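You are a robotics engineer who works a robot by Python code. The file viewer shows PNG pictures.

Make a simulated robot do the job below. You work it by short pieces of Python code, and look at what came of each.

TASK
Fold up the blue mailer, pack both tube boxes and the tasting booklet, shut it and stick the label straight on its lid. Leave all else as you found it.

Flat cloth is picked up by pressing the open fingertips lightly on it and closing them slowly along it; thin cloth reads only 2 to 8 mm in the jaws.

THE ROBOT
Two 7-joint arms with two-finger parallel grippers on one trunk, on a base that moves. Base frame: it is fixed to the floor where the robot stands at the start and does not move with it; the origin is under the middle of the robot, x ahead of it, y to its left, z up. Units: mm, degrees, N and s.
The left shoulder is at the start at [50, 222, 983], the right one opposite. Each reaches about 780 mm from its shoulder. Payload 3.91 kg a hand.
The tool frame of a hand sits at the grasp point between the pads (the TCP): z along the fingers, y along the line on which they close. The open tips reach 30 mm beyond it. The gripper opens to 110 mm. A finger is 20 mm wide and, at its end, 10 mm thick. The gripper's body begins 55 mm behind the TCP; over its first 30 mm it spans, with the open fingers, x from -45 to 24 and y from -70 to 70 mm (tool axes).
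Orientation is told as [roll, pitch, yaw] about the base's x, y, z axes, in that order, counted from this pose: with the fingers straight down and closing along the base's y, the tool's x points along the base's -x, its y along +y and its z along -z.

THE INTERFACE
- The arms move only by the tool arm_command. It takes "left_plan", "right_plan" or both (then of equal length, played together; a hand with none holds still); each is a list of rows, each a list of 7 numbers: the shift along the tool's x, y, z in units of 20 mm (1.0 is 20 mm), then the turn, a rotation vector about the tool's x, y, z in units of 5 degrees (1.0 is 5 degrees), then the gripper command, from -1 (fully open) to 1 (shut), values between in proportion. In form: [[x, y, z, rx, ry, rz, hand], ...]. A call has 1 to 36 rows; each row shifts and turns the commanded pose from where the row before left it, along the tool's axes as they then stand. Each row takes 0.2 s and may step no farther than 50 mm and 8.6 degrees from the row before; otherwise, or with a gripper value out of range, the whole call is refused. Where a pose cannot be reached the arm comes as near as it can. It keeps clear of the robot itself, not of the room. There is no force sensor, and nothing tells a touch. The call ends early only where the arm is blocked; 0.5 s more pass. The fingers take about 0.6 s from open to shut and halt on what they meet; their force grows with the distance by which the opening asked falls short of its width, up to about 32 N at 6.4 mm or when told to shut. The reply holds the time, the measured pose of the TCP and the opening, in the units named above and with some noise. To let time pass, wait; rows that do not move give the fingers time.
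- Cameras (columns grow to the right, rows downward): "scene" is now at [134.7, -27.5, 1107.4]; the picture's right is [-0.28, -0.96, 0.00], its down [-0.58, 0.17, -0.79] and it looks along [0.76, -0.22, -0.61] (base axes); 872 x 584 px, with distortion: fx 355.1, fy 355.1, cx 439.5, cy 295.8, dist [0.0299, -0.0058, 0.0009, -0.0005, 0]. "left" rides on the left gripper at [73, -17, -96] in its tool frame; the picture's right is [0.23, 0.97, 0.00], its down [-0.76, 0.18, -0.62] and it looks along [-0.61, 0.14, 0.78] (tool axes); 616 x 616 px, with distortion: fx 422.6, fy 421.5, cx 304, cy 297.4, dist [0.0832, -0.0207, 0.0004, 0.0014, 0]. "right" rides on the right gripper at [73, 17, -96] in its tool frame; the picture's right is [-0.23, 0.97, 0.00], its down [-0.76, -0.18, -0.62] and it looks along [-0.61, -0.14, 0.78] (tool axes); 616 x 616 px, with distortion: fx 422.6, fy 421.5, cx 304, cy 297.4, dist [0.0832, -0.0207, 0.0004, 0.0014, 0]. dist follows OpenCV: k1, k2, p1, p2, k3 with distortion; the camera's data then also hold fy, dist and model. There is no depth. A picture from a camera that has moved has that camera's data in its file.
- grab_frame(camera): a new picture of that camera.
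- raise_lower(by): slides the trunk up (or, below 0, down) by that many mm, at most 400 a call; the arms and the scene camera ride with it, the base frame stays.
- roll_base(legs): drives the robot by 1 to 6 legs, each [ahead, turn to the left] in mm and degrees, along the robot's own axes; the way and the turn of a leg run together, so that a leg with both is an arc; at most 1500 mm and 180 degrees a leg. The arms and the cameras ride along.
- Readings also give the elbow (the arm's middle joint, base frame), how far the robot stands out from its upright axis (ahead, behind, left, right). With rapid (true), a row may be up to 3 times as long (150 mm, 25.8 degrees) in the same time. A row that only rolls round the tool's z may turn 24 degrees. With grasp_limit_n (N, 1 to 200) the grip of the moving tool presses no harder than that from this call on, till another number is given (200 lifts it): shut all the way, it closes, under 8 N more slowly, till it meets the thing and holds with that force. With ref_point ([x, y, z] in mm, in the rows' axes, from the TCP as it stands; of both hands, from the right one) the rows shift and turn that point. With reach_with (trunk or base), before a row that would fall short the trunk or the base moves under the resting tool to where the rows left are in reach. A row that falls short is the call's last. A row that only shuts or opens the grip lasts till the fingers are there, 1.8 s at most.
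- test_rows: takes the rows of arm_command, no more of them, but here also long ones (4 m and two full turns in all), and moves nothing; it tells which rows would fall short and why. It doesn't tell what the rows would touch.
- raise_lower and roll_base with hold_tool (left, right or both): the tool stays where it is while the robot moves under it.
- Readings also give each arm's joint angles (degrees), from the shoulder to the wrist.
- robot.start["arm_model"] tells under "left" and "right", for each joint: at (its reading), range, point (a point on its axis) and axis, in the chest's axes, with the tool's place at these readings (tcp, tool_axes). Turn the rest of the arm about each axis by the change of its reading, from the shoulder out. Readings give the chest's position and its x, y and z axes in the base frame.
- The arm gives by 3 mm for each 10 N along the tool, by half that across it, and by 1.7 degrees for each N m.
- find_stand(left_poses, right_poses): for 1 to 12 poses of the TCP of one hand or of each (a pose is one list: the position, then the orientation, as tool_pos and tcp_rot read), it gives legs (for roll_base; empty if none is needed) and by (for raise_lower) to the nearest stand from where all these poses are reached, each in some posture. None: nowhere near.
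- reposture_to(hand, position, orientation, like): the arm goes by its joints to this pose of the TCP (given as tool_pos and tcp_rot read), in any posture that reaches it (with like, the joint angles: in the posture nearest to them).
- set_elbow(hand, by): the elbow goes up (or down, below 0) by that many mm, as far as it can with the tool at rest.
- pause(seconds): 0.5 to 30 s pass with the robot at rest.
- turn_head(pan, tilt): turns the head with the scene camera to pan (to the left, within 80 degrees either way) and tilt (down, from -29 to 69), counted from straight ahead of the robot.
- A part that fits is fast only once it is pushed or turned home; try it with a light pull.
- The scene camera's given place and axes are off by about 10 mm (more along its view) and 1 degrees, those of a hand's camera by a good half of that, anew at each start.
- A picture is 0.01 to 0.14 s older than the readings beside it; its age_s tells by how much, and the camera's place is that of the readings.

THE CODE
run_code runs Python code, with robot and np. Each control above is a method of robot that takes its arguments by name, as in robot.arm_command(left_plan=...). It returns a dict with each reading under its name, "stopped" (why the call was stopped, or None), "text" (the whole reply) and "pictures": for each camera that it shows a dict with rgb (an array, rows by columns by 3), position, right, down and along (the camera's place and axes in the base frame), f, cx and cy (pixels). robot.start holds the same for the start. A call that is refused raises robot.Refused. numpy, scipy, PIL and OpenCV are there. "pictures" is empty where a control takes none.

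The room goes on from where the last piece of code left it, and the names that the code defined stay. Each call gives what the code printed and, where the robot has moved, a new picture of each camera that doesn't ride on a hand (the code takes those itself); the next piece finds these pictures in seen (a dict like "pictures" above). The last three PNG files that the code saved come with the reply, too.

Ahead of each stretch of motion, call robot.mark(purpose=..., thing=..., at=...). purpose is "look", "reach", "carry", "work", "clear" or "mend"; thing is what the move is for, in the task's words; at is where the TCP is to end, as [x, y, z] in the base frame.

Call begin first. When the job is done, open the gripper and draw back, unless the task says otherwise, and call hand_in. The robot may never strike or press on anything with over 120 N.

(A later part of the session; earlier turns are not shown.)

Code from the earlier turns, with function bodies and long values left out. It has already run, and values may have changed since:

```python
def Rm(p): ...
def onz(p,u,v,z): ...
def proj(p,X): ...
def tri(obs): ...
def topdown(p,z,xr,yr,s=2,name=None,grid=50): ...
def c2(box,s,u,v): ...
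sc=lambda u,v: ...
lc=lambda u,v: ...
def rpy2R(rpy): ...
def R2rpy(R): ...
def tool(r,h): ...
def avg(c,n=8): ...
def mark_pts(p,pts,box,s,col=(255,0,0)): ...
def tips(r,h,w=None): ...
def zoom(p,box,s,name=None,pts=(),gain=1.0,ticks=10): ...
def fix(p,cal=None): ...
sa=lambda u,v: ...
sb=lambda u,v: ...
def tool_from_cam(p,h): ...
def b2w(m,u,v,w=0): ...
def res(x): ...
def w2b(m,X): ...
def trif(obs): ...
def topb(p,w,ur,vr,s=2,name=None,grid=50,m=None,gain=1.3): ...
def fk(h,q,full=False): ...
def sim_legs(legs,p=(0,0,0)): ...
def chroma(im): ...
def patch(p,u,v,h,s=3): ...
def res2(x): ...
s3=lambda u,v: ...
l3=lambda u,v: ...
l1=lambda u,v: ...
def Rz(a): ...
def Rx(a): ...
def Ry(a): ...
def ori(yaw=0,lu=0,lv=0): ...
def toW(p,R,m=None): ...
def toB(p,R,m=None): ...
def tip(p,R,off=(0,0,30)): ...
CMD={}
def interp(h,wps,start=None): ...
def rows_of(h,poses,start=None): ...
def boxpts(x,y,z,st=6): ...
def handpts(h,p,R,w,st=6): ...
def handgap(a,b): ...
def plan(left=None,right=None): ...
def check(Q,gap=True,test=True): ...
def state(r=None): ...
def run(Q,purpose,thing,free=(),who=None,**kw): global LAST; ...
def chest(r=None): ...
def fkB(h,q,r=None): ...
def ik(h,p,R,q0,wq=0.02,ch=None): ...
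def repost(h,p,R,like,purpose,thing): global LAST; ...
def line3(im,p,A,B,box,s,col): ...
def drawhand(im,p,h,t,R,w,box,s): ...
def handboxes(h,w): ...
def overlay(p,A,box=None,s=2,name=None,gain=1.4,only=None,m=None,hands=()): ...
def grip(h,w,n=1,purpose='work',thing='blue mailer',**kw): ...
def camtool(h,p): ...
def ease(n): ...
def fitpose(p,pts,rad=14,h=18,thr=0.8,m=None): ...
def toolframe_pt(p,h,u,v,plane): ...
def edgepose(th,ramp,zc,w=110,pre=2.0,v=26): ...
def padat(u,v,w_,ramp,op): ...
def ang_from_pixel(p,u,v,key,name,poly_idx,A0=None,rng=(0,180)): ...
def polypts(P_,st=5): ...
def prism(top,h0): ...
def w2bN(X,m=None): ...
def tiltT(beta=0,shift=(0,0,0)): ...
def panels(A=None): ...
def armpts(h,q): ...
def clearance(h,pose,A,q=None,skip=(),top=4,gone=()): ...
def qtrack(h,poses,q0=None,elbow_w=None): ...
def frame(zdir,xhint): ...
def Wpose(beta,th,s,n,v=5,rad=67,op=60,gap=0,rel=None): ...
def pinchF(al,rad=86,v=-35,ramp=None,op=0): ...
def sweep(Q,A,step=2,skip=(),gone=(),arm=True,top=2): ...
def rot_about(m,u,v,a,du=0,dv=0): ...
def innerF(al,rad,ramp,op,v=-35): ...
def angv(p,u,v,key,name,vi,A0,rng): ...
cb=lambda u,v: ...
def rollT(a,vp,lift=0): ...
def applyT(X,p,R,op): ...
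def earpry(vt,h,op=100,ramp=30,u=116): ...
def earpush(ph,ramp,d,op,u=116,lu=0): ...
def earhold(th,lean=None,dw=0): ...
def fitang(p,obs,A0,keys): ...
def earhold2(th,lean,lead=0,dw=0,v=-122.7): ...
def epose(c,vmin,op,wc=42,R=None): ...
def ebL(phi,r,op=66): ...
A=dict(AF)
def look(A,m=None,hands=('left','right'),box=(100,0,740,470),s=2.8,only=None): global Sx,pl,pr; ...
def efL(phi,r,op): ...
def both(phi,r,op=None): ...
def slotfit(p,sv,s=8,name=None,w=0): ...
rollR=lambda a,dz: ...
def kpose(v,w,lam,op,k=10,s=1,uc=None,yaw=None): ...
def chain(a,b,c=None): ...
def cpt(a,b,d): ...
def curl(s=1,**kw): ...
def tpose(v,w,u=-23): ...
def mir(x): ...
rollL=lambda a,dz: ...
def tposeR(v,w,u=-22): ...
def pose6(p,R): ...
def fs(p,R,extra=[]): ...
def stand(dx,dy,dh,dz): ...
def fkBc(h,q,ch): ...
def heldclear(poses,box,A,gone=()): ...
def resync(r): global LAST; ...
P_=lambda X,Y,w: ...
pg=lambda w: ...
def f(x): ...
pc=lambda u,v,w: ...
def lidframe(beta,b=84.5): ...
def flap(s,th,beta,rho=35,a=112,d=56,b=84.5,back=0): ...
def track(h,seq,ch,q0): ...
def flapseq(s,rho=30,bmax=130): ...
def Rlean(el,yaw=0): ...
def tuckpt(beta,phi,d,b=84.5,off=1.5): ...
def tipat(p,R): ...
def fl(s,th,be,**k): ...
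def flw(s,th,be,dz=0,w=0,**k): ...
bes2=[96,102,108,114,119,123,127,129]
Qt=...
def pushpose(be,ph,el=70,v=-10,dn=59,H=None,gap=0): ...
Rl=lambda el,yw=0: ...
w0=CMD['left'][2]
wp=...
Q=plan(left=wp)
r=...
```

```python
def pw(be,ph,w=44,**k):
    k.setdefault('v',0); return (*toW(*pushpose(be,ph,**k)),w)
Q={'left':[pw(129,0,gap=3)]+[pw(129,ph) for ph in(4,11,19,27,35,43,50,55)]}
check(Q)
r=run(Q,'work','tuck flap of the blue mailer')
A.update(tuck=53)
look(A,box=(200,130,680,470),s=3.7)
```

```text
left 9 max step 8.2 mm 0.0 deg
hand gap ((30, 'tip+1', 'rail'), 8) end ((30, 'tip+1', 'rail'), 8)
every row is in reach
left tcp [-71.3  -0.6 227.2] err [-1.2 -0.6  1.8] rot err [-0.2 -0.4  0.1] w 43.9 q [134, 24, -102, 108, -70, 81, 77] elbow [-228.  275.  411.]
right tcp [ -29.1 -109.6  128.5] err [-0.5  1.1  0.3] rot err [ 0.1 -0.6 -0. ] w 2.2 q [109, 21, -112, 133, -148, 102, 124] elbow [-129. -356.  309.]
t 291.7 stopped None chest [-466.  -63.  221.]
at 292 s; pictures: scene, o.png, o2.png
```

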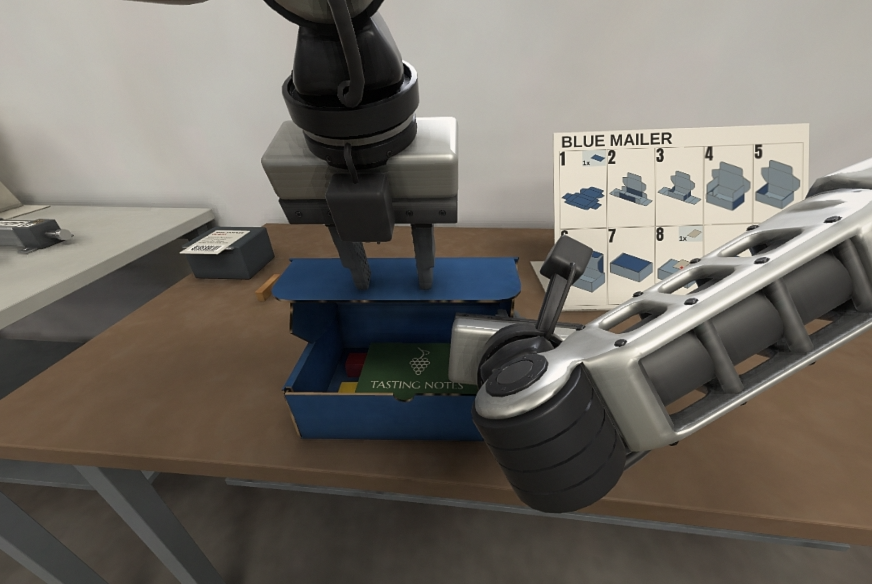

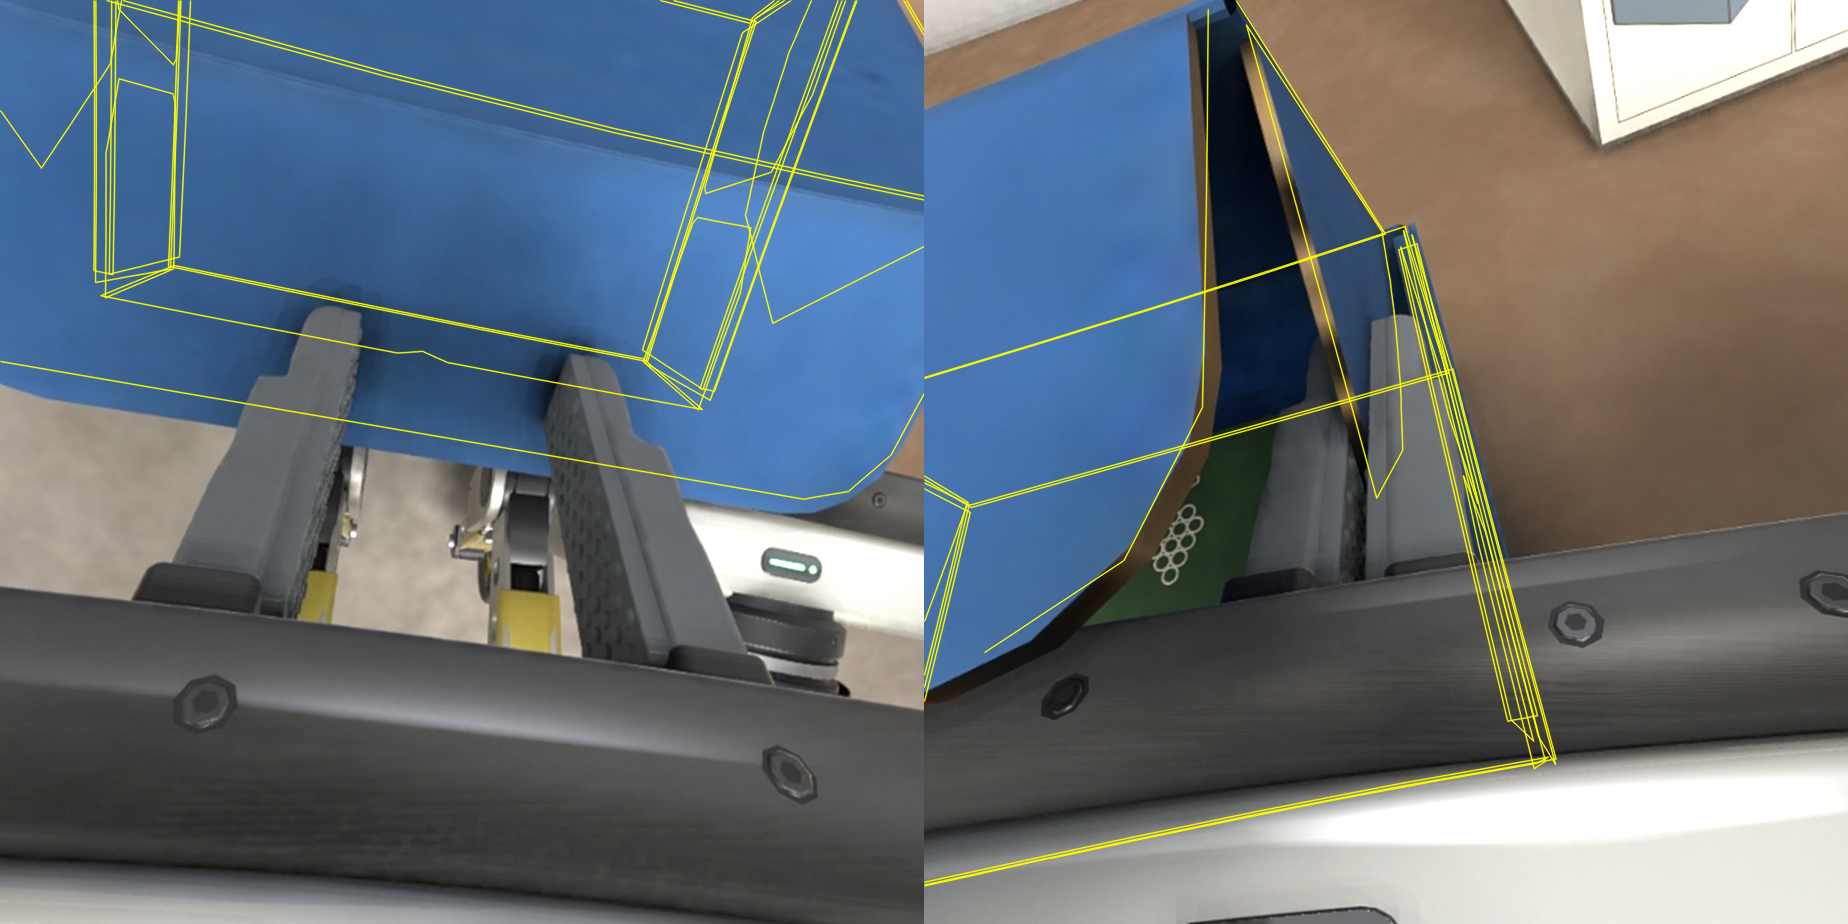

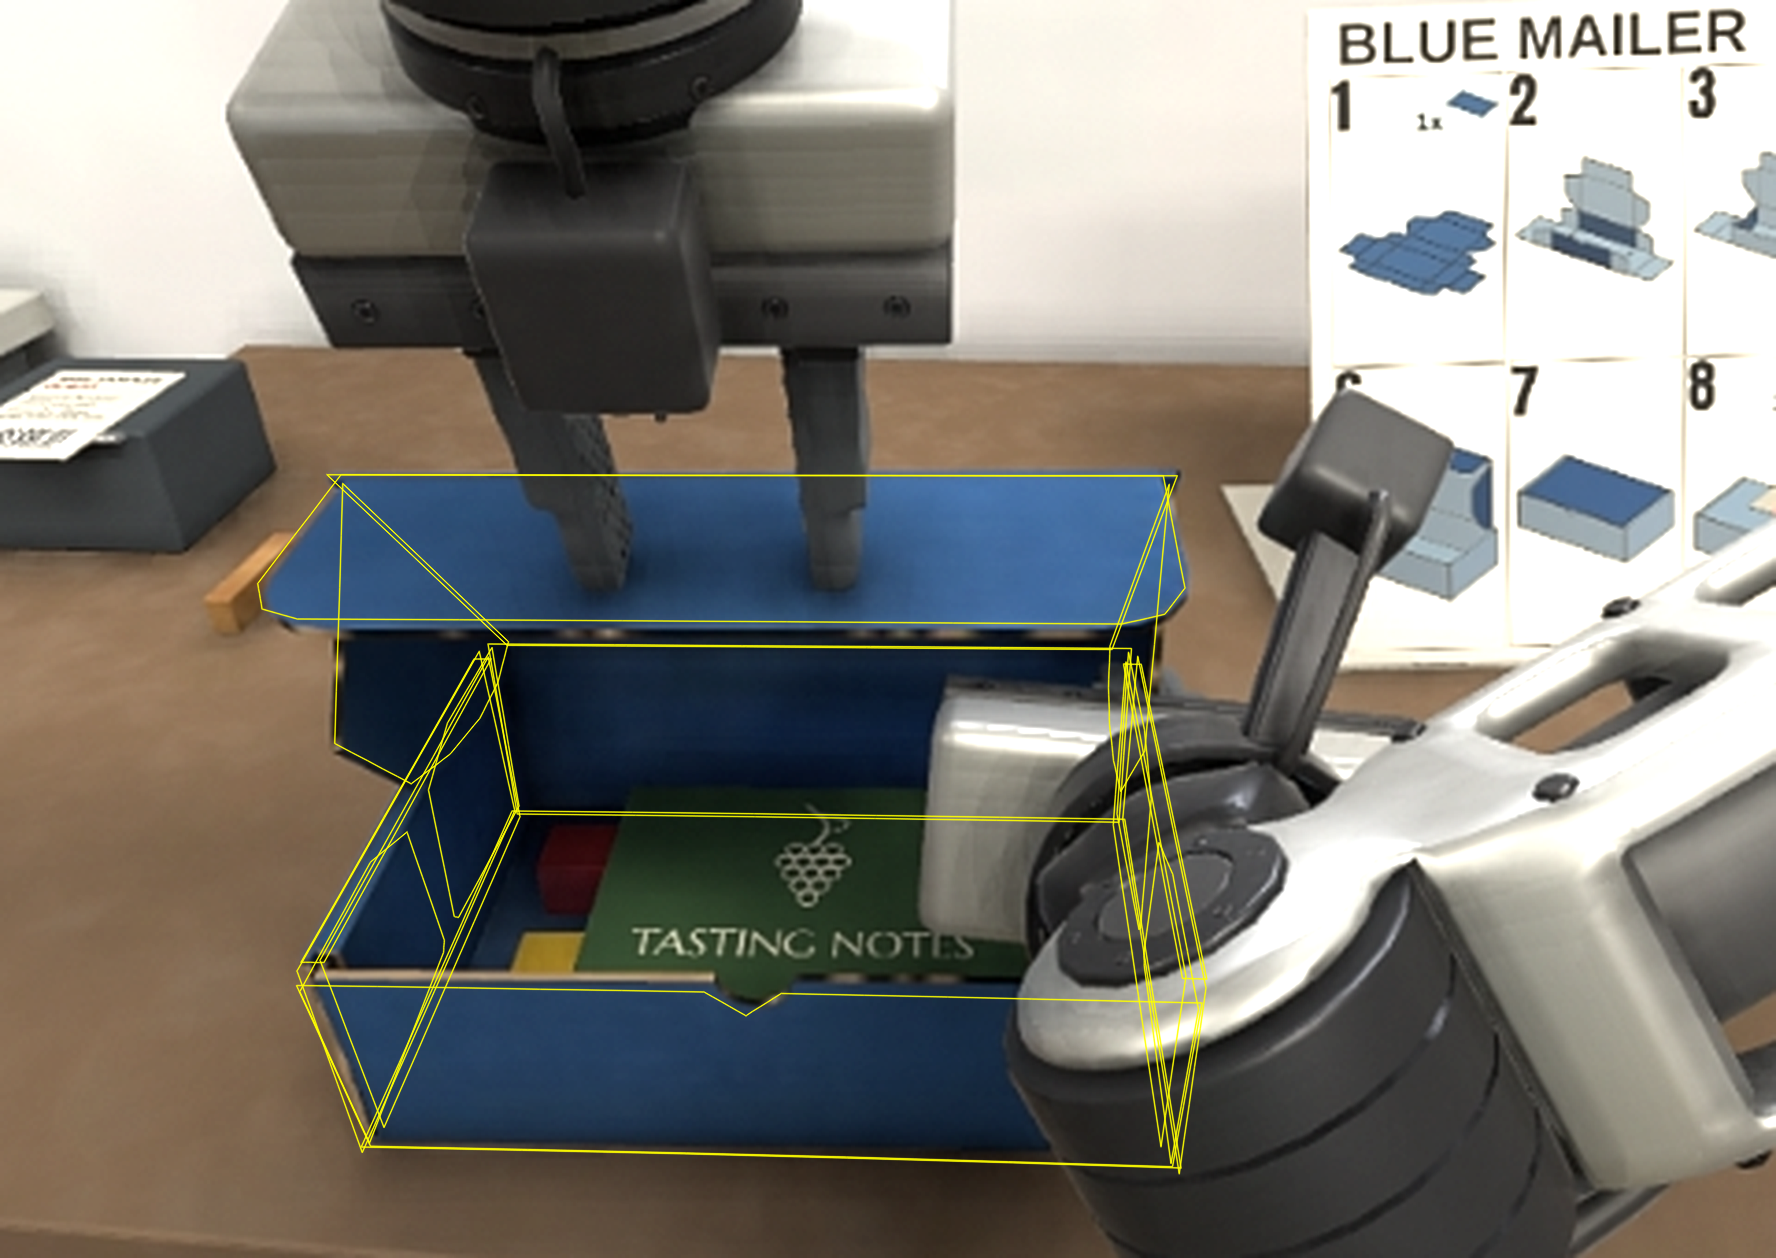

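```python
Rv=lambda el,lv=0,yw=0:Rx(-lv)@Rlean(el,yw)
wpR=[(2,*tipat((-16,-115.5,124),Rv(21,0,3)),32),(2,*tipat((-54,-119,139),Rv(23,0,5)),32),(2,*tipat((-56,-168,146),Rv(33,-4,12)),34),(3,*tipat((10,-182,160),Rv(54,-10,16)),36),(3,*tipat((85,-122,135),Rv(75,-15,10)),38),(2,*tipat((110,-58,92),Rv(88,-15,3)),40),(2,*tipat((105,-40,62),Rv(90,-15)),40),(2,*tipat((99,-40,60),Rv(90,-15)),40)]
w0=CMD['right'][2]; CMD['right'][2]=26
Q=plan(right=wpR); check(Q); sweep(Q,dict(A,dR=88),step=1); print([(q.round().astype(int).tolist(),round(e)) for q,e in qtrack('right',Q['right'])[1::2]])
CMD['right'][2]=w0
```

```text
right 18 max step 45.5 mm 7.4 deg
hand gap ((35, 'tip+1', 'rail'), 0) end ((92, 'cam', 'wrist'), 17)
right hand would fall short: row 4, 5, 6 (row 4: joint 4 at its end (1 is at the shoulder); short by 15.0 mm and 1.0 degrees; another posture of the arm reaches the last pose; with reach_with the robot looks for a place from which the rows are in reach)
right [(3, 'tip+1', 'lid', 17), (4, 'fin+1', 'b', 17), (4, 'fin+1', 'lid', 17), (4, 'tip+1', 'b', 17), (6, 'tip-1', 'lid', 16), (11, 'fin+1', 'dR', 0), (11, 'tip+1', 'dR', 0), (11, 'tip-1', 'b', 14)] q_end [ 91.   8. -80.  54. -85.  88.  48.]
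[([112, 25, -113, 139, -149, 98, 119], 0), ([115, 23, -107, 143, -139, 102, 119], 11), ([101, 50, -83, 143, -125, 87, 87], 28), ([97, 58, -75, 135, -111, 77, 69], 0), ([97, 48, -75, 112, -97, 79, 56], 0), ([96, 31, -77, 85, -89, 84, 49], 0), ([94, 10, -79, 53, -85, 90, 44], 0), ([91, 7, -80, 51, -85, 88, 46], 0), ([91, 8, -80, 54, -85, 88, 48], 0)]
at 292 s; pictures: scene
```

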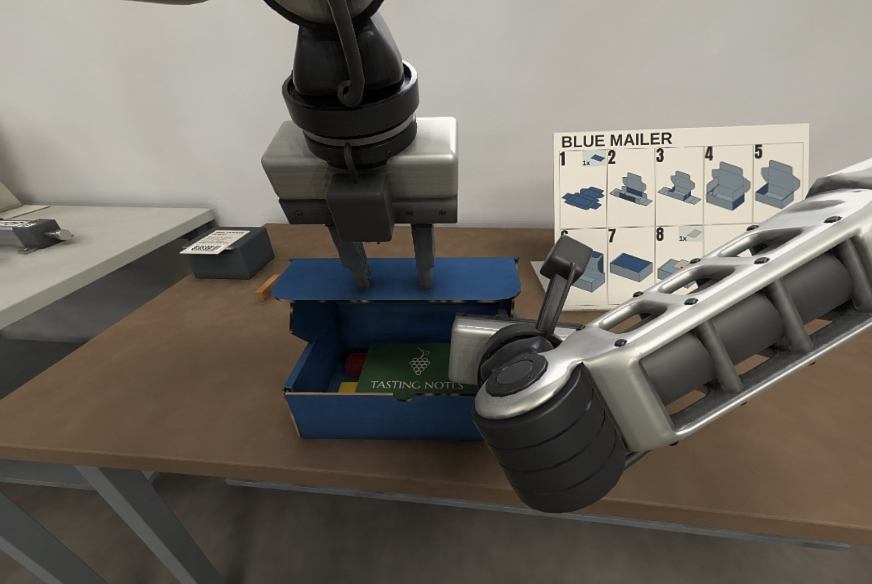

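```python
wpR=[(2,*tipat((-16,-115.5,126),Rv(21,0,-3)),32),(2,*tipat((-47,-118,147),Rv(21,0,-12)),30),(2,*tipat((-47,-152,150),Rv(23,0,-23)),24),(2,*tipat((-12,-196,150),Rv(33,0,-26)),24),(3,*tipat((45,-196,150),Rv(54,-6,-16)),32),(3,*tipat((95,-125,132),Rv(76,-14,-5)),38),(2,*tipat((112,-60,92),Rv(88,-15,0)),40),(2,*tipat((106,-40,62),Rv(90,-15)),40),(2,*tipat((99,-40,60),Rv(90,-15)),40)]
w0=CMD['right'][2]; CMD['right'][2]=26
Q=plan(right=wpR); check(Q); 
for i,q in enumerate(Q['right']): print(i,clearance('right',q,dict(A,dR=88),top=3),handgap(CMD['left'],q))
print([(q.round().astype(int).tolist(),round(e)) for q,e in qtrack('right',Q['right'])[1::2]])
CMD['right'][2]=w0
```

```text
right 20 max step 41.8 mm 9.0 deg
hand gap ((29, 'wrist', 'wrist'), 7) end ((92, 'cam', 'wrist'), 19)
every row is in reach
0 [(9, 'fin+1', 'dR'), (9, 'tip+1', 'dR'), (15, 'body', 'tuck')] (31, 'tip+1', 'rail')
1 [(13, 'fin+1', 'dR'), (13, 'tip+1', 'dR'), (15, 'rail', 'tuck')] (33, 'tip+1', 'rail')
2 [(14, 'tip-1', 'dR'), (15, 'tip+1', 'dR'), (16, 'rail', 'tuck')] (35, 'tip+1', 'rail')
3 [(17, 'tip-1', 'dR'), (18, 'fin-1', 'tuck'), (21, 'tip+1', 'dR')] (35, 'fin+1', 'rail')
4 [(10, 'tip-1', 'dR'), (15, 'fin-1', 'tuck'), (21, 'rail', 'tuck')] (34, 'fin+1', 'rail')
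5 [(13, 'fin-1', 'tuck'), (13, 'rail', 'tuck'), (15, 'tip-1', 'dR')] (37, 'bump', 'wrist')
6 [(3, 'rail', 'tuck'), (13, 'body', 'tuck'), (20, 'fin-1', 'tuck')] (34, 'body', 'wrist')
7 [(1, 'rail', 'tuck'), (3, 'body', 'tuck'), (25, 'bump', 'tuck')] (29, 'wrist', 'wrist')
8 [(7, 'body', 'tuck'), (8, 'rail', 'tuck'), (27, 'bump', 'tuck')] (42, 'body', 'wrist')
9 [(17, 'rail', 'tuck'), (21, 'rail', 'lid'), (22, 'body', 'tuck')] (52, 'body', 'wrist')
10 [(23, 'rail', 'lid'), (25, 'rail', 'tuck'), (27, 'rail', 'dR')] (68, 'body', 'wrist')
11 [(30, 'bump', 'lid'), (33, 'bump', 'dR'), (33, 'bump', 'tuck')] (78, 'rail', 'wrist')
12 [(30, 'bump', 'dR'), (30, 'bump', 'lid'), (31, 'bump', 'tuck')] (85, 'rail', 'wrist')
13 [(37, 'tip-1', 'lid'), (38, 'tip-1', 'dR'), (39, 'tip+1', 'dR')] (100, 'rail', 'wrist')
14 [(26, 'tip+1', 'dR'), (27, 'tip+1', 'lid'), (30, 'tip+1', 'b')] (106, 'cam', 'wrist')
15 [(18, 'tip+1', 'b'), (18, 'tip+1', 'lid'), (25, 'tip-1', 'b')] (104, 'cam', 'wrist')
16 [(13, 'tip+1', 'b'), (13, 'tip+1', 'lid'), (13, 'tip-1', 'b')] (98, 'cam', 'wrist')
17 [(10, 'tip-1', 'lid'), (11, 'fin+1', 'b'), (11, 'fin+1', 'lid')] (97, 'cam', 'wrist')
18 [(7, 'fin+1', 'b'), (7, 'fin+1', 'lid'), (7, 'tip+1', 'b')] (94, 'cam', 'wrist')
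19 [(3, 'tip+1', 'lid'), (4, 'fin+1', 'b'), (4, 'fin+1', 'lid')] (92, 'cam', 'wrist')
[([111, 20, -111, 136, -145, 104, 122], 0), ([116, 12, -107, 135, -129, 114, 132], 0), ([121, 12, -109, 133, -117, 114, 139], 0), ([122, 27, -109, 129, -116, 104, 125], 0), ([120, 38, -104, 120, -108, 88, 104], 0), ([115, 38, -99, 103, -95, 80, 82], 0), ([107, 28, -93, 79, -80, 79, 61], 0), ([100, 11, -91, 53, -74, 84, 45], 0), ([97, 7, -92, 50, -74, 83, 45], 0), ([97, 9, -92, 54, -74, 82, 47], 0)]
at 292 s; pictures: scene
```

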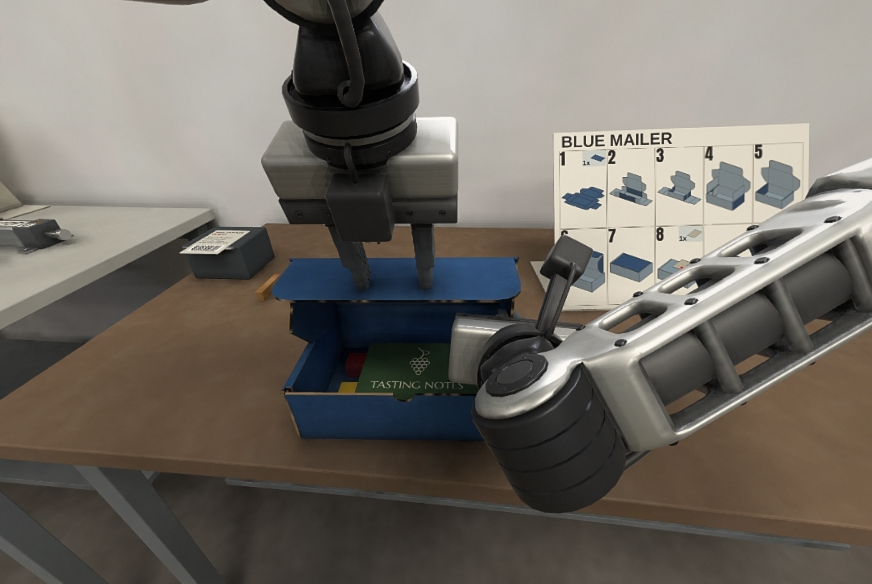

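```python
wpR=[(2,*tipat((-16,-116,125),Rv(21,0,-2)),32),(2,*tipat((-48,-118,144),Rv(21,0,-9)),30),(2,*tipat((-48,-158,144),Rv(22,0,-17)),24),(2,*tipat((-24,-212,140),Rv(30,0,-21)),24),(3,*tipat((38,-212,142),Rv(52,-5,-14)),32),(4,*tipat((95,-125,132),Rv(77,-14,-4)),38),(2,*tipat((112,-60,92),Rv(88,-15,0)),40),(2,*tipat((106,-40,62),Rv(90,-15)),40),(2,*tipat((99,-40,60),Rv(90,-15)),40)]
w0=CMD['right'][2]; CMD['right'][2]=26
Q=plan(right=wpR); check(Q); sweep(Q,dict(A,dR=88),step=1)
for i,q in enumerate(Q['right'][:14]): print(i,clearance('right',q,dict(A,dR=88),top=2),handgap(CMD['left'],q))
print([(q.round().astype(int).tolist(),round(e)) for q,e in qtrack('right',Q['right'])[1::2]])
CMD['right'][2]=w0
```

```text
right 21 max step 41.0 mm 8.3 deg
hand gap ((32, 'tip+1', 'rail'), 0) end ((92, 'cam', 'wrist'), 20)
every row is in reach
right [(3, 'tip+1', 'lid', 20), (4, 'fin+1', 'b', 20), (4, 'fin+1', 'lid', 20), (4, 'tip+1', 'b', 20), (9, 'fin+1', 'dR', 0), (10, 'tip+1', 'dR', 0), (10, 'tip-1', 'dR', 4), (10, 'tip-1', 'lid', 18)] q_end [ 97.   9. -92.  54. -74.  82.  47.]
0 [(9, 'fin+1', 'dR'), (10, 'tip+1', 'dR')] (32, 'tip+1', 'rail')
1 [(14, 'fin+1', 'dR'), (14, 'tip+1', 'dR')] (35, 'tip+1', 'rail')
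2 [(14, 'tip-1', 'dR'), (15, 'tip+1', 'dR')] (38, 'tip+1', 'rail')
3 [(17, 'tip-1', 'dR'), (20, 'tip+1', 'dR')] (42, 'fin+1', 'rail')
4 [(10, 'tip-1', 'dR'), (22, 'fin-1', 'tuck')] (45, 'fin+1', 'rail')
5 [(19, 'rail', 'tuck'), (20, 'tip-1', 'dR')] (57, 'fin+1', 'rail')
6 [(14, 'rail', 'tuck'), (26, 'body', 'tuck')] (63, 'rail', 'wrist')
7 [(26, 'rail', 'tuck'), (28, 'body', 'tuck')] (69, 'body', 'wrist')
8 [(30, 'body', 'tuck'), (30, 'rail', 'tuck')] (74, 'body', 'wrist')
9 [(32, 'body', 'tuck'), (33, 'rail', 'tuck')] (79, 'body', 'wrist')
10 [(33, 'rail', 'lid'), (36, 'rail', 'dR')] (84, 'body', 'wrist')
11 [(31, 'rail', 'lid'), (32, 'rail', 'dR')] (92, 'body', 'wrist')
12 [(33, 'bump', 'lid'), (35, 'bump', 'dR')] (90, 'rail', 'wrist')
13 [(31, 'bump', 'dR'), (32, 'bump', 'lid')] (92, 'rail', 'wrist')
[([111, 21, -111, 137, -146, 103, 122], 0), ([114, 14, -106, 137, -133, 114, 129], 0), ([118, 17, -109, 138, -126, 114, 135], 0), ([120, 32, -110, 138, -124, 105, 125], 0), ([120, 43, -105, 126, -114, 88, 103], 0), ([116, 42, -101, 109, -99, 79, 83], 0), ([110, 33, -96, 89, -85, 78, 67], 0), ([103, 19, -92, 65, -76, 82, 52], 0), ([98, 9, -92, 51, -74, 83, 45], 0), ([97, 8, -92, 52, -74, 82, 46], 0)]
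at 292 s; pictures: scene
```

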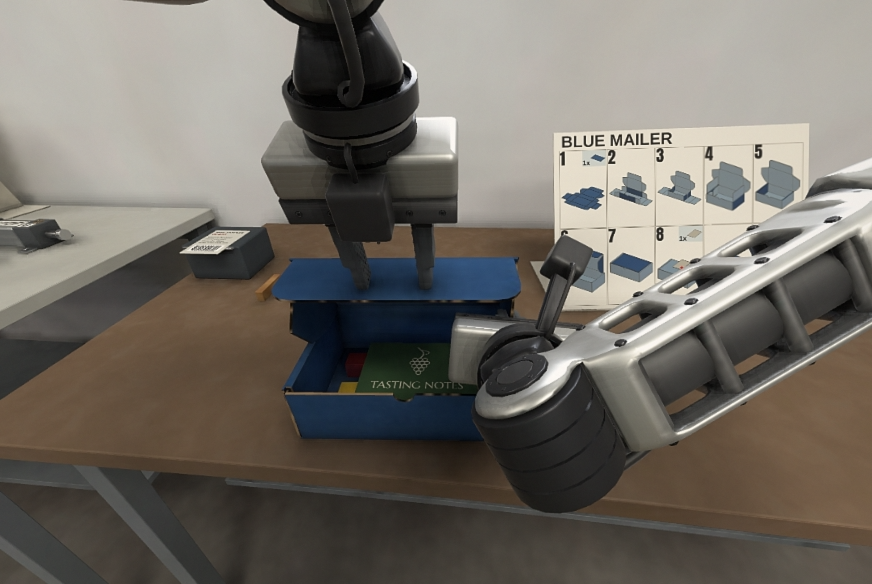

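```python
r=grip('right',26,1,'clear','right dust flap of the blue mailer')
A.update(dR=88)
look(A,box=(200,130,680,470),s=3.7)
```

```text
left tcp [-73.6  -0.8 226.4] err [-3.5 -0.8  1. ] rot err [-0.1  0.1  0.1] w 44.0 q [134, 24, -102, 108, -69, 81, 78] elbow [-228.  275.  411.]
right tcp [ -28.3 -110.2  128.4] err [0.3 0.4 0.2] rot err [ 0.1 -0.3  0. ] w 25.8 q [109, 21, -112, 133, -148, 102, 124] elbow [-129. -359.  306.]
t 292.3 stopped None chest [-466.  -63.  221.]
at 292 s; pictures: scene, o.png, o2.png
```

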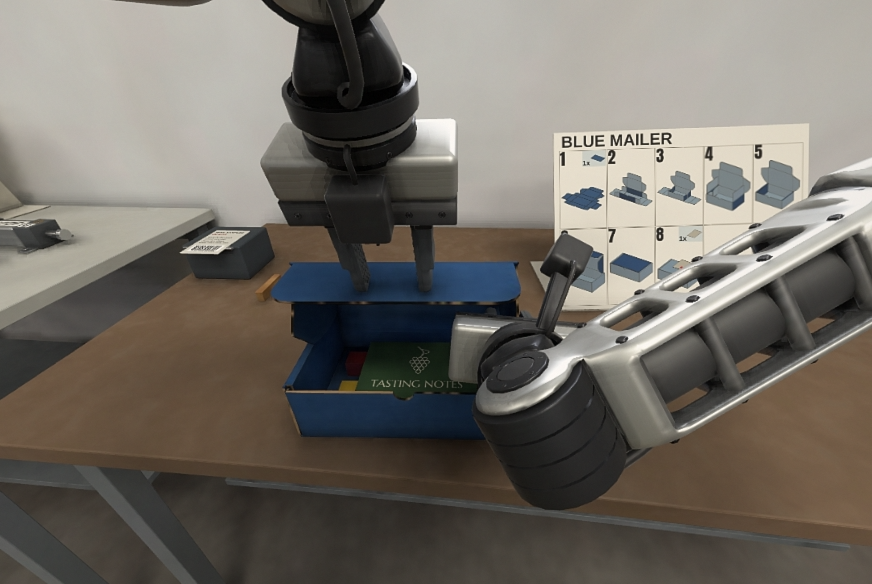

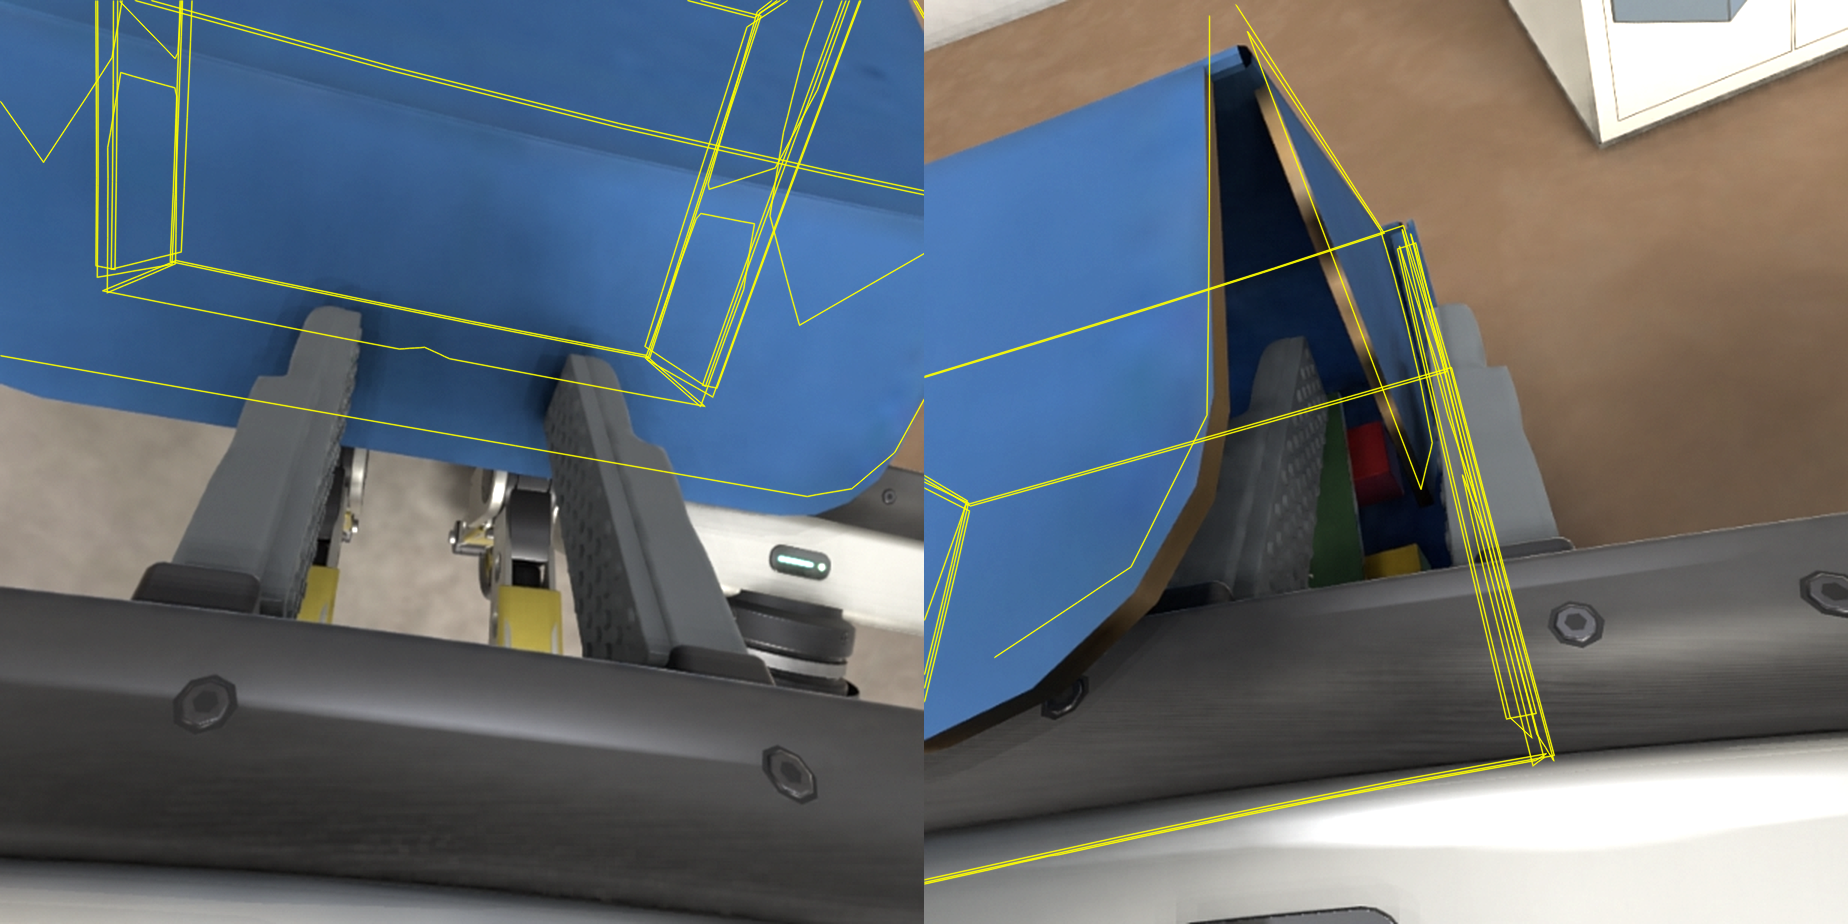

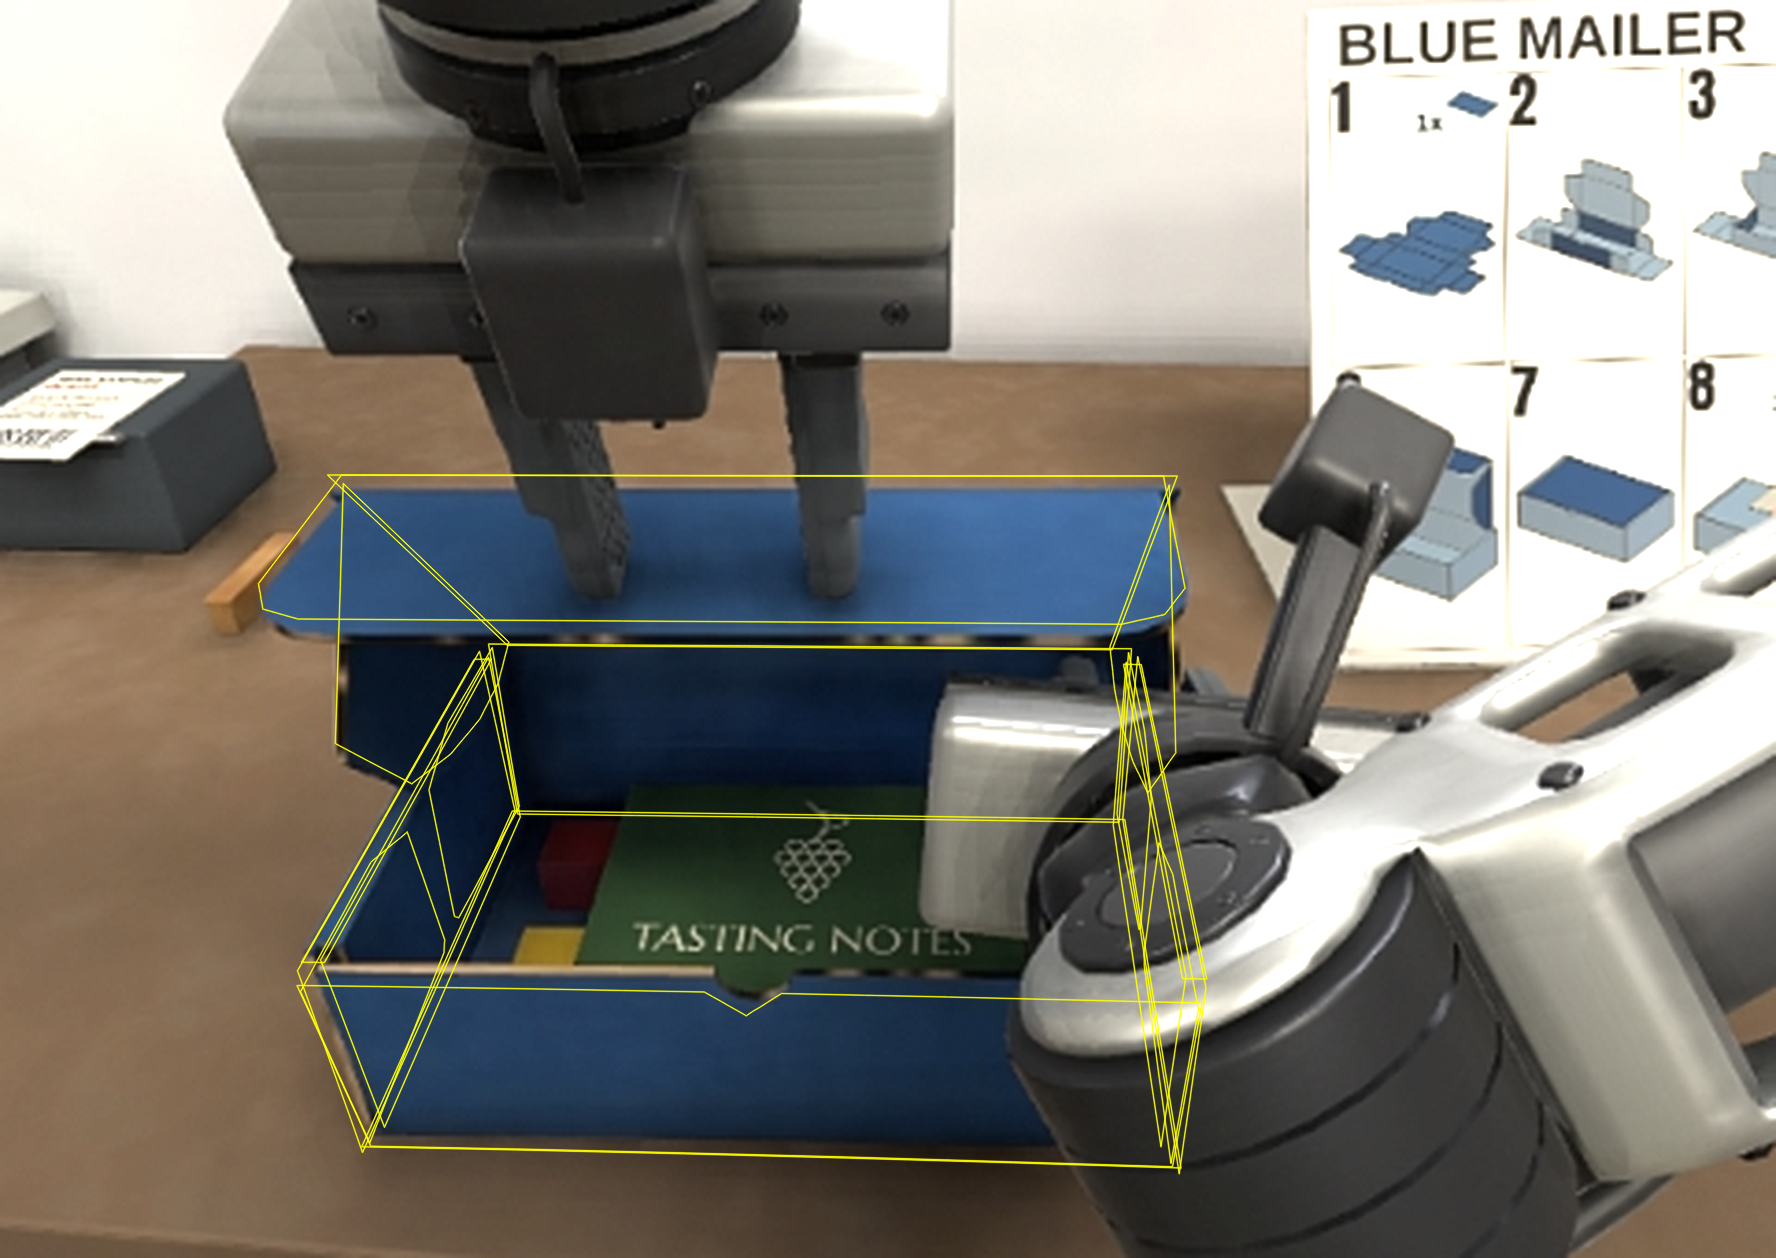

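```python
wpR2=wpR[:5]+[(4,*tipat((97,-125,132),Rv(77,-14,-4)),38),(2,*tipat((115,-60,92),Rv(88,-15,0)),40),(3,*tipat((108,-40,60),Rv(90,-15)),40)]
Q=plan(right=wpR2); check(Q)
r=run(Q,'reach','back wall of the blue mailer')
look(A,box=(200,130,680,470),s=3.7)
```

```text
right 20 max step 42.2 mm 8.3 deg
hand gap ((32, 'tip+1', 'rail'), 0) end ((98, 'cam', 'wrist'), 19)
every row is in reach
left tcp [-73.7  -0.6 226.3] err [-3.6 -0.6  0.9] rot err [-0.1  0.2  0.2] w 44.0 q [134, 24, -102, 108, -69, 81, 78] elbow [-228.  275.  411.]
right tcp [108.2 -48.   88. ] err [ 0.2 -0.2 -0.9] rot err [-0.  -0.2 -0.2] w 40.0 q [101, 7, -103, 50, -64, 78, 43] elbow [-111. -283.  273.]
t 296.6 stopped None chest [-466.  -63.  221.]
at 297 s; pictures: scene, o.png, o2.png
```

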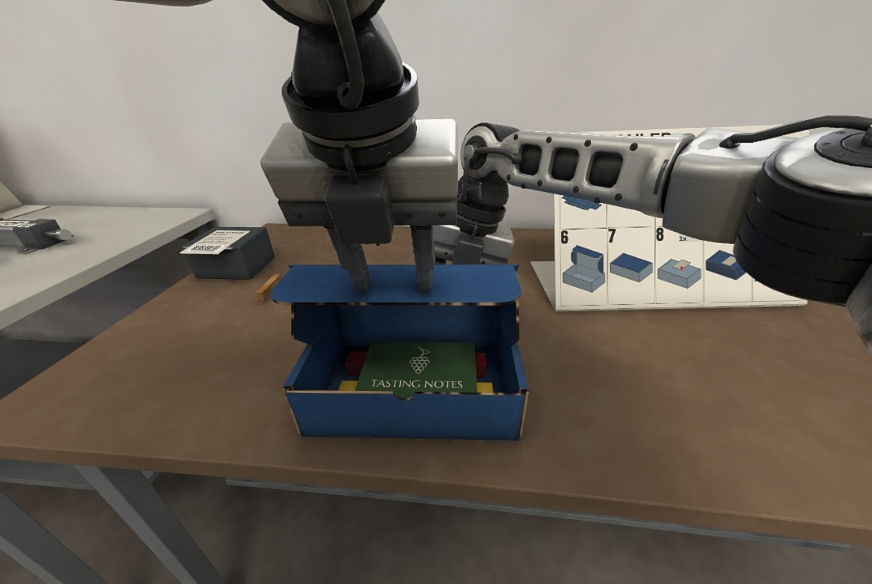

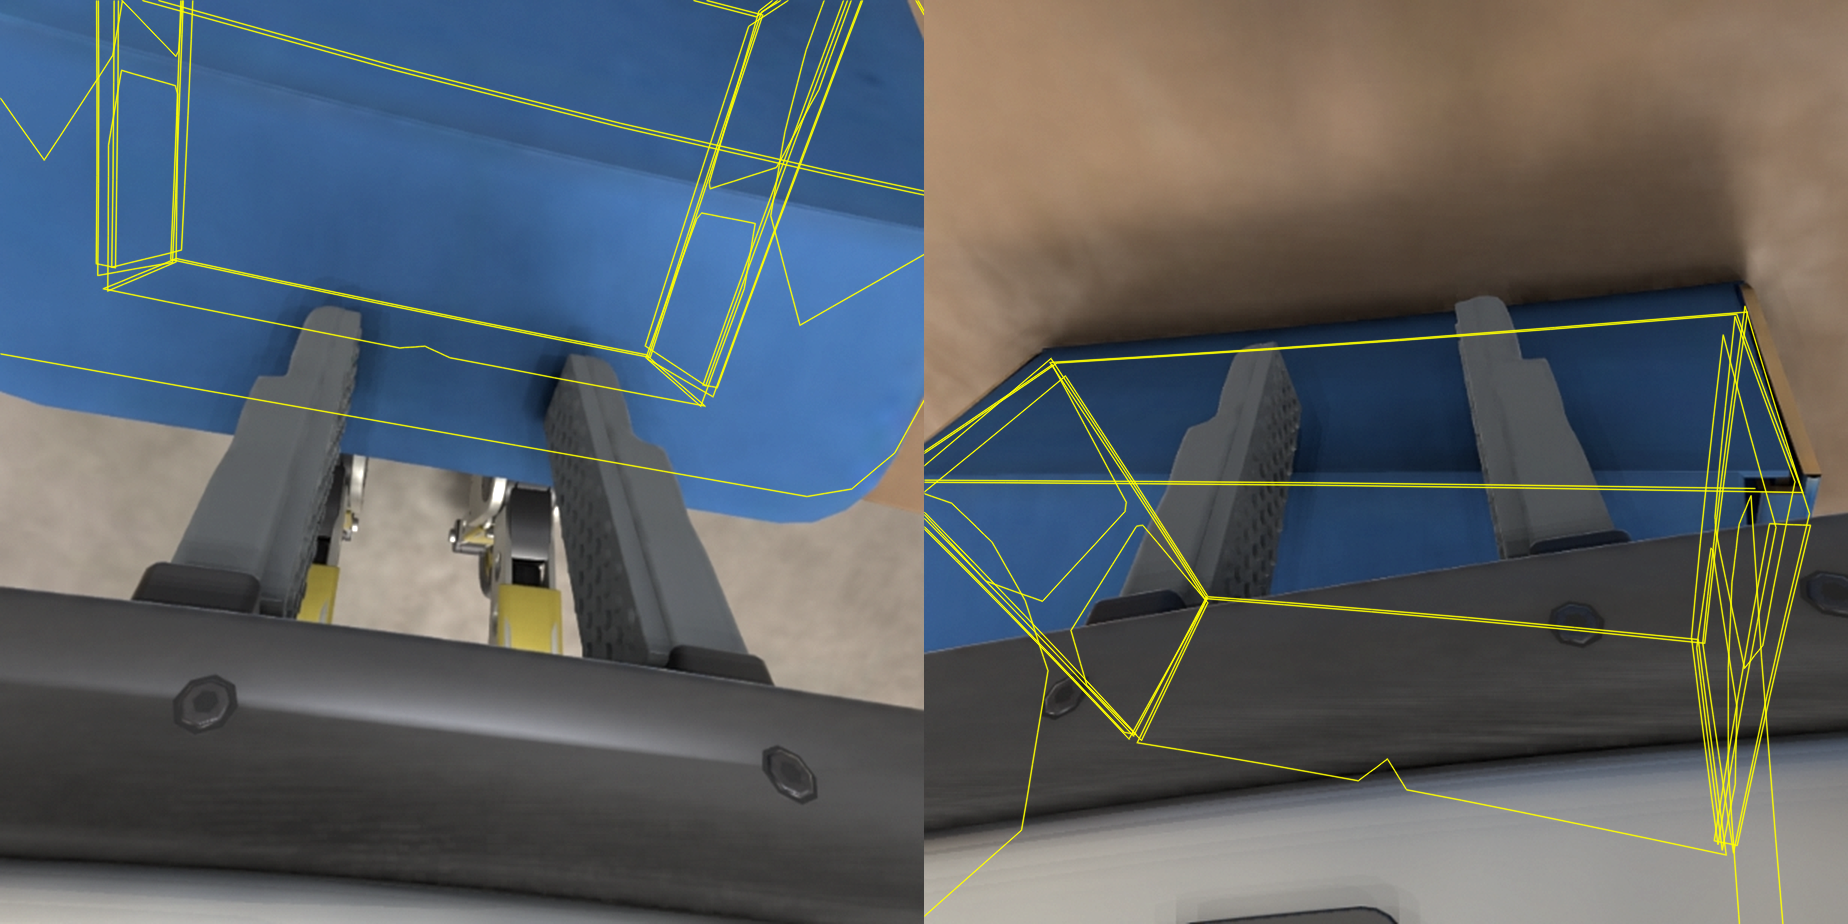

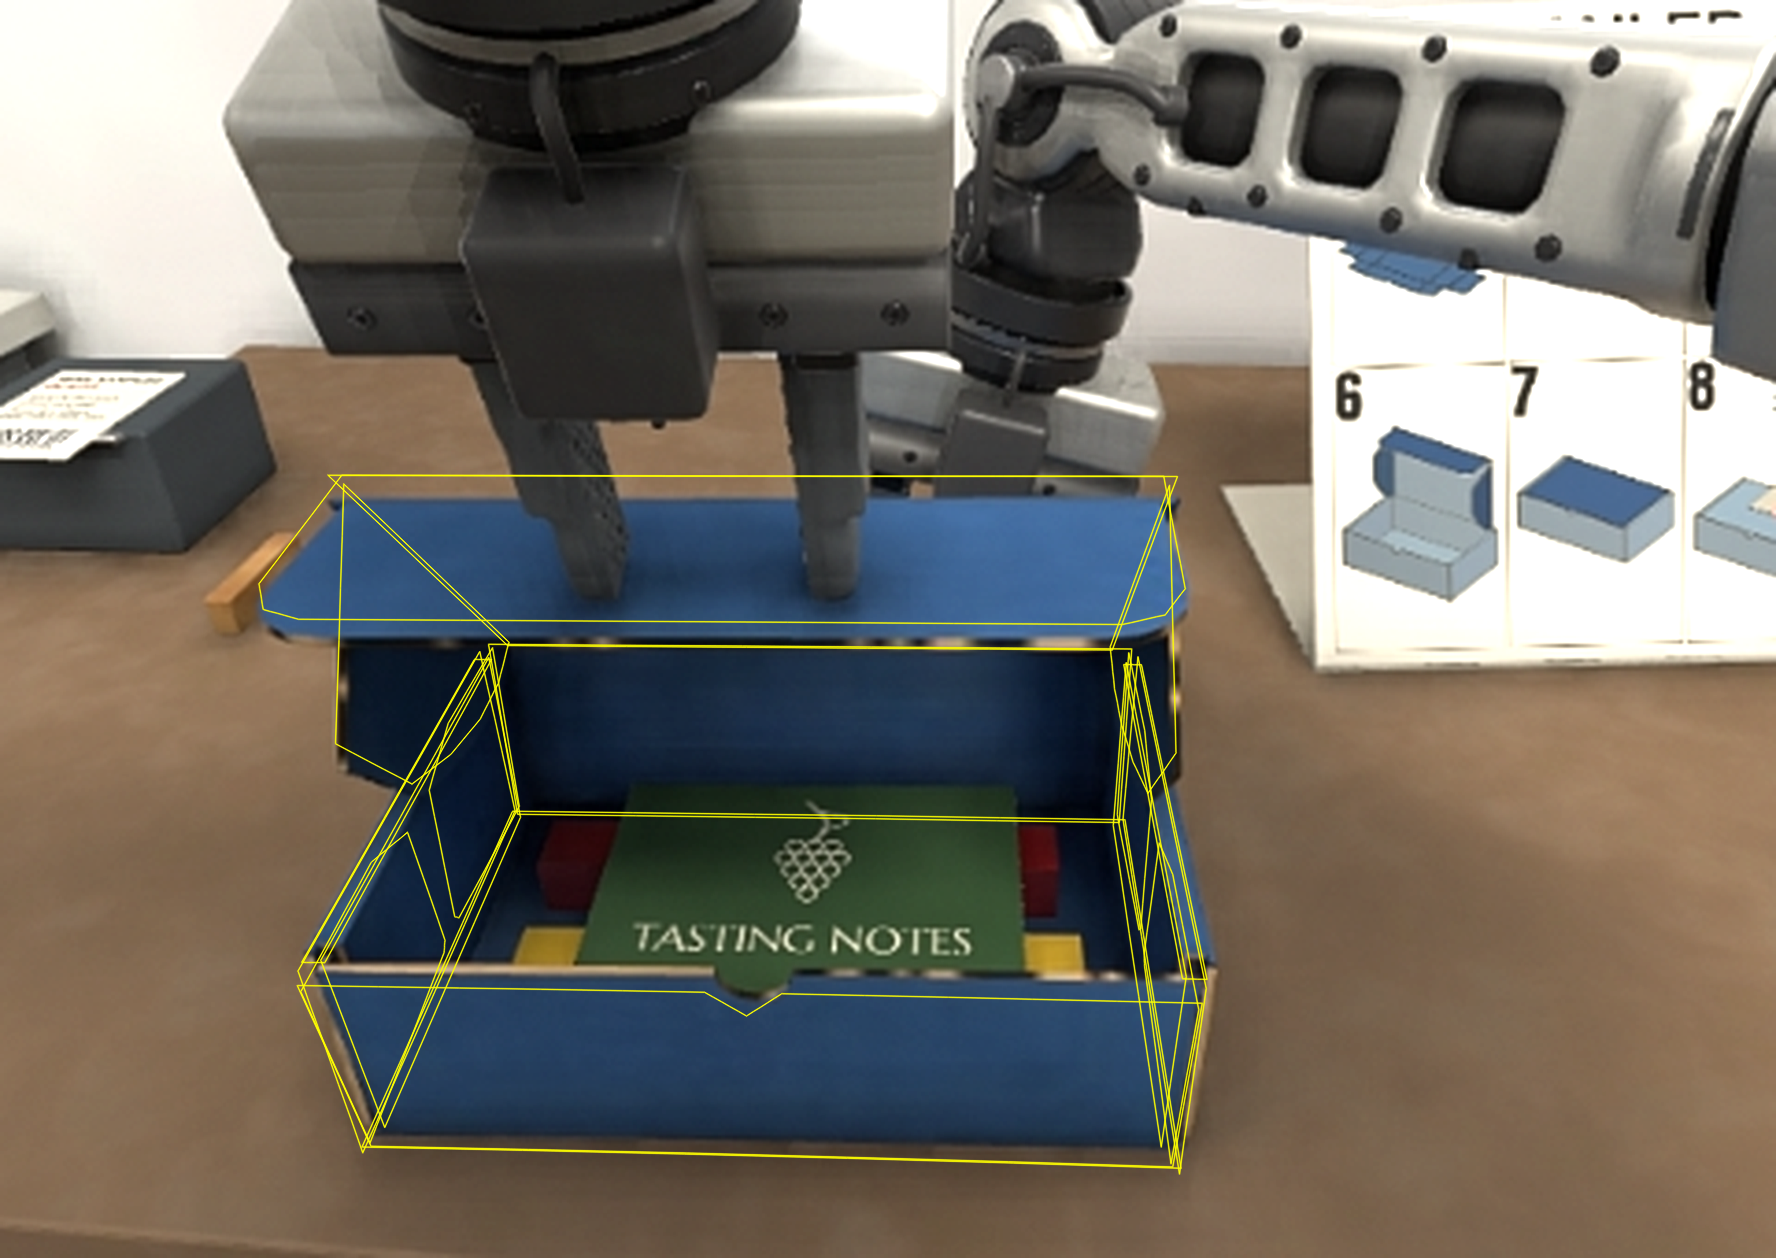

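```python
Pn=panels(A)
for k in('f','b','lid','tuck','dL','dR'): print(k,Pn[k].round(1).tolist())
print(list(Pn))
```

```text
f [[-77.8, -122.7, -0.8], [-77.8, 122.7, -0.8], [-84.6, 122.7, 77.2], [-84.6, 10.5, 77.2], [-83.8, 0.0, 67.2], [-84.6, -10.5, 77.2], [-84.6, -122.7, 77.2]]
b [[77.8, -122.7, -0.8], [77.8, 122.7, -0.8], [85.4, 122.7, 77.6], [85.4, -122.7, 77.6]]
lid [[85.6, -115.5, 77.0], [85.6, 115.5, 77.0], [-10.7, 115.5, 195.9], [-10.7, -115.5, 195.9]]
tuck [[-10.0, -112.0, 195.5], [-10.0, 112.0, 195.5], [-65.5, 110.0, 193.6], [-76.5, 104.0, 193.2], [-80.5, 94.0, 193.1], [-80.5, -94.0, 193.1], [-76.5, -104.0, 193.2], [-65.5, -110.0, 193.6]]
dL [[85.3, 114.6, 78.7], [69.2, 115.2, 70.8], [48.4, 115.8, 69.4], [21.2, 116.4, 74.4], [-8.2, 117.0, 85.3], [-42.8, 117.0, 128.1], [-5.3, 114.6, 190.6]]
dR [[85.3, -114.6, 78.7], [69.2, -115.2, 70.8], [48.4, -115.8, 69.4], [21.2, -116.4, 74.4], [-8.2, -117.0, 85.3], [-42.8, -117.0, 128.1], [-5.3, -114.6, 190.6]]
['base', 'f', 'b', 'lid', 'tuck', 'efL', 'ebL', 'dL', 'sL', 'mL', 'iL', 'efR', 'ebR', 'dR', 'sR', 'mR', 'iR']
at 297 s; pictures: none, as the robot has not moved
```

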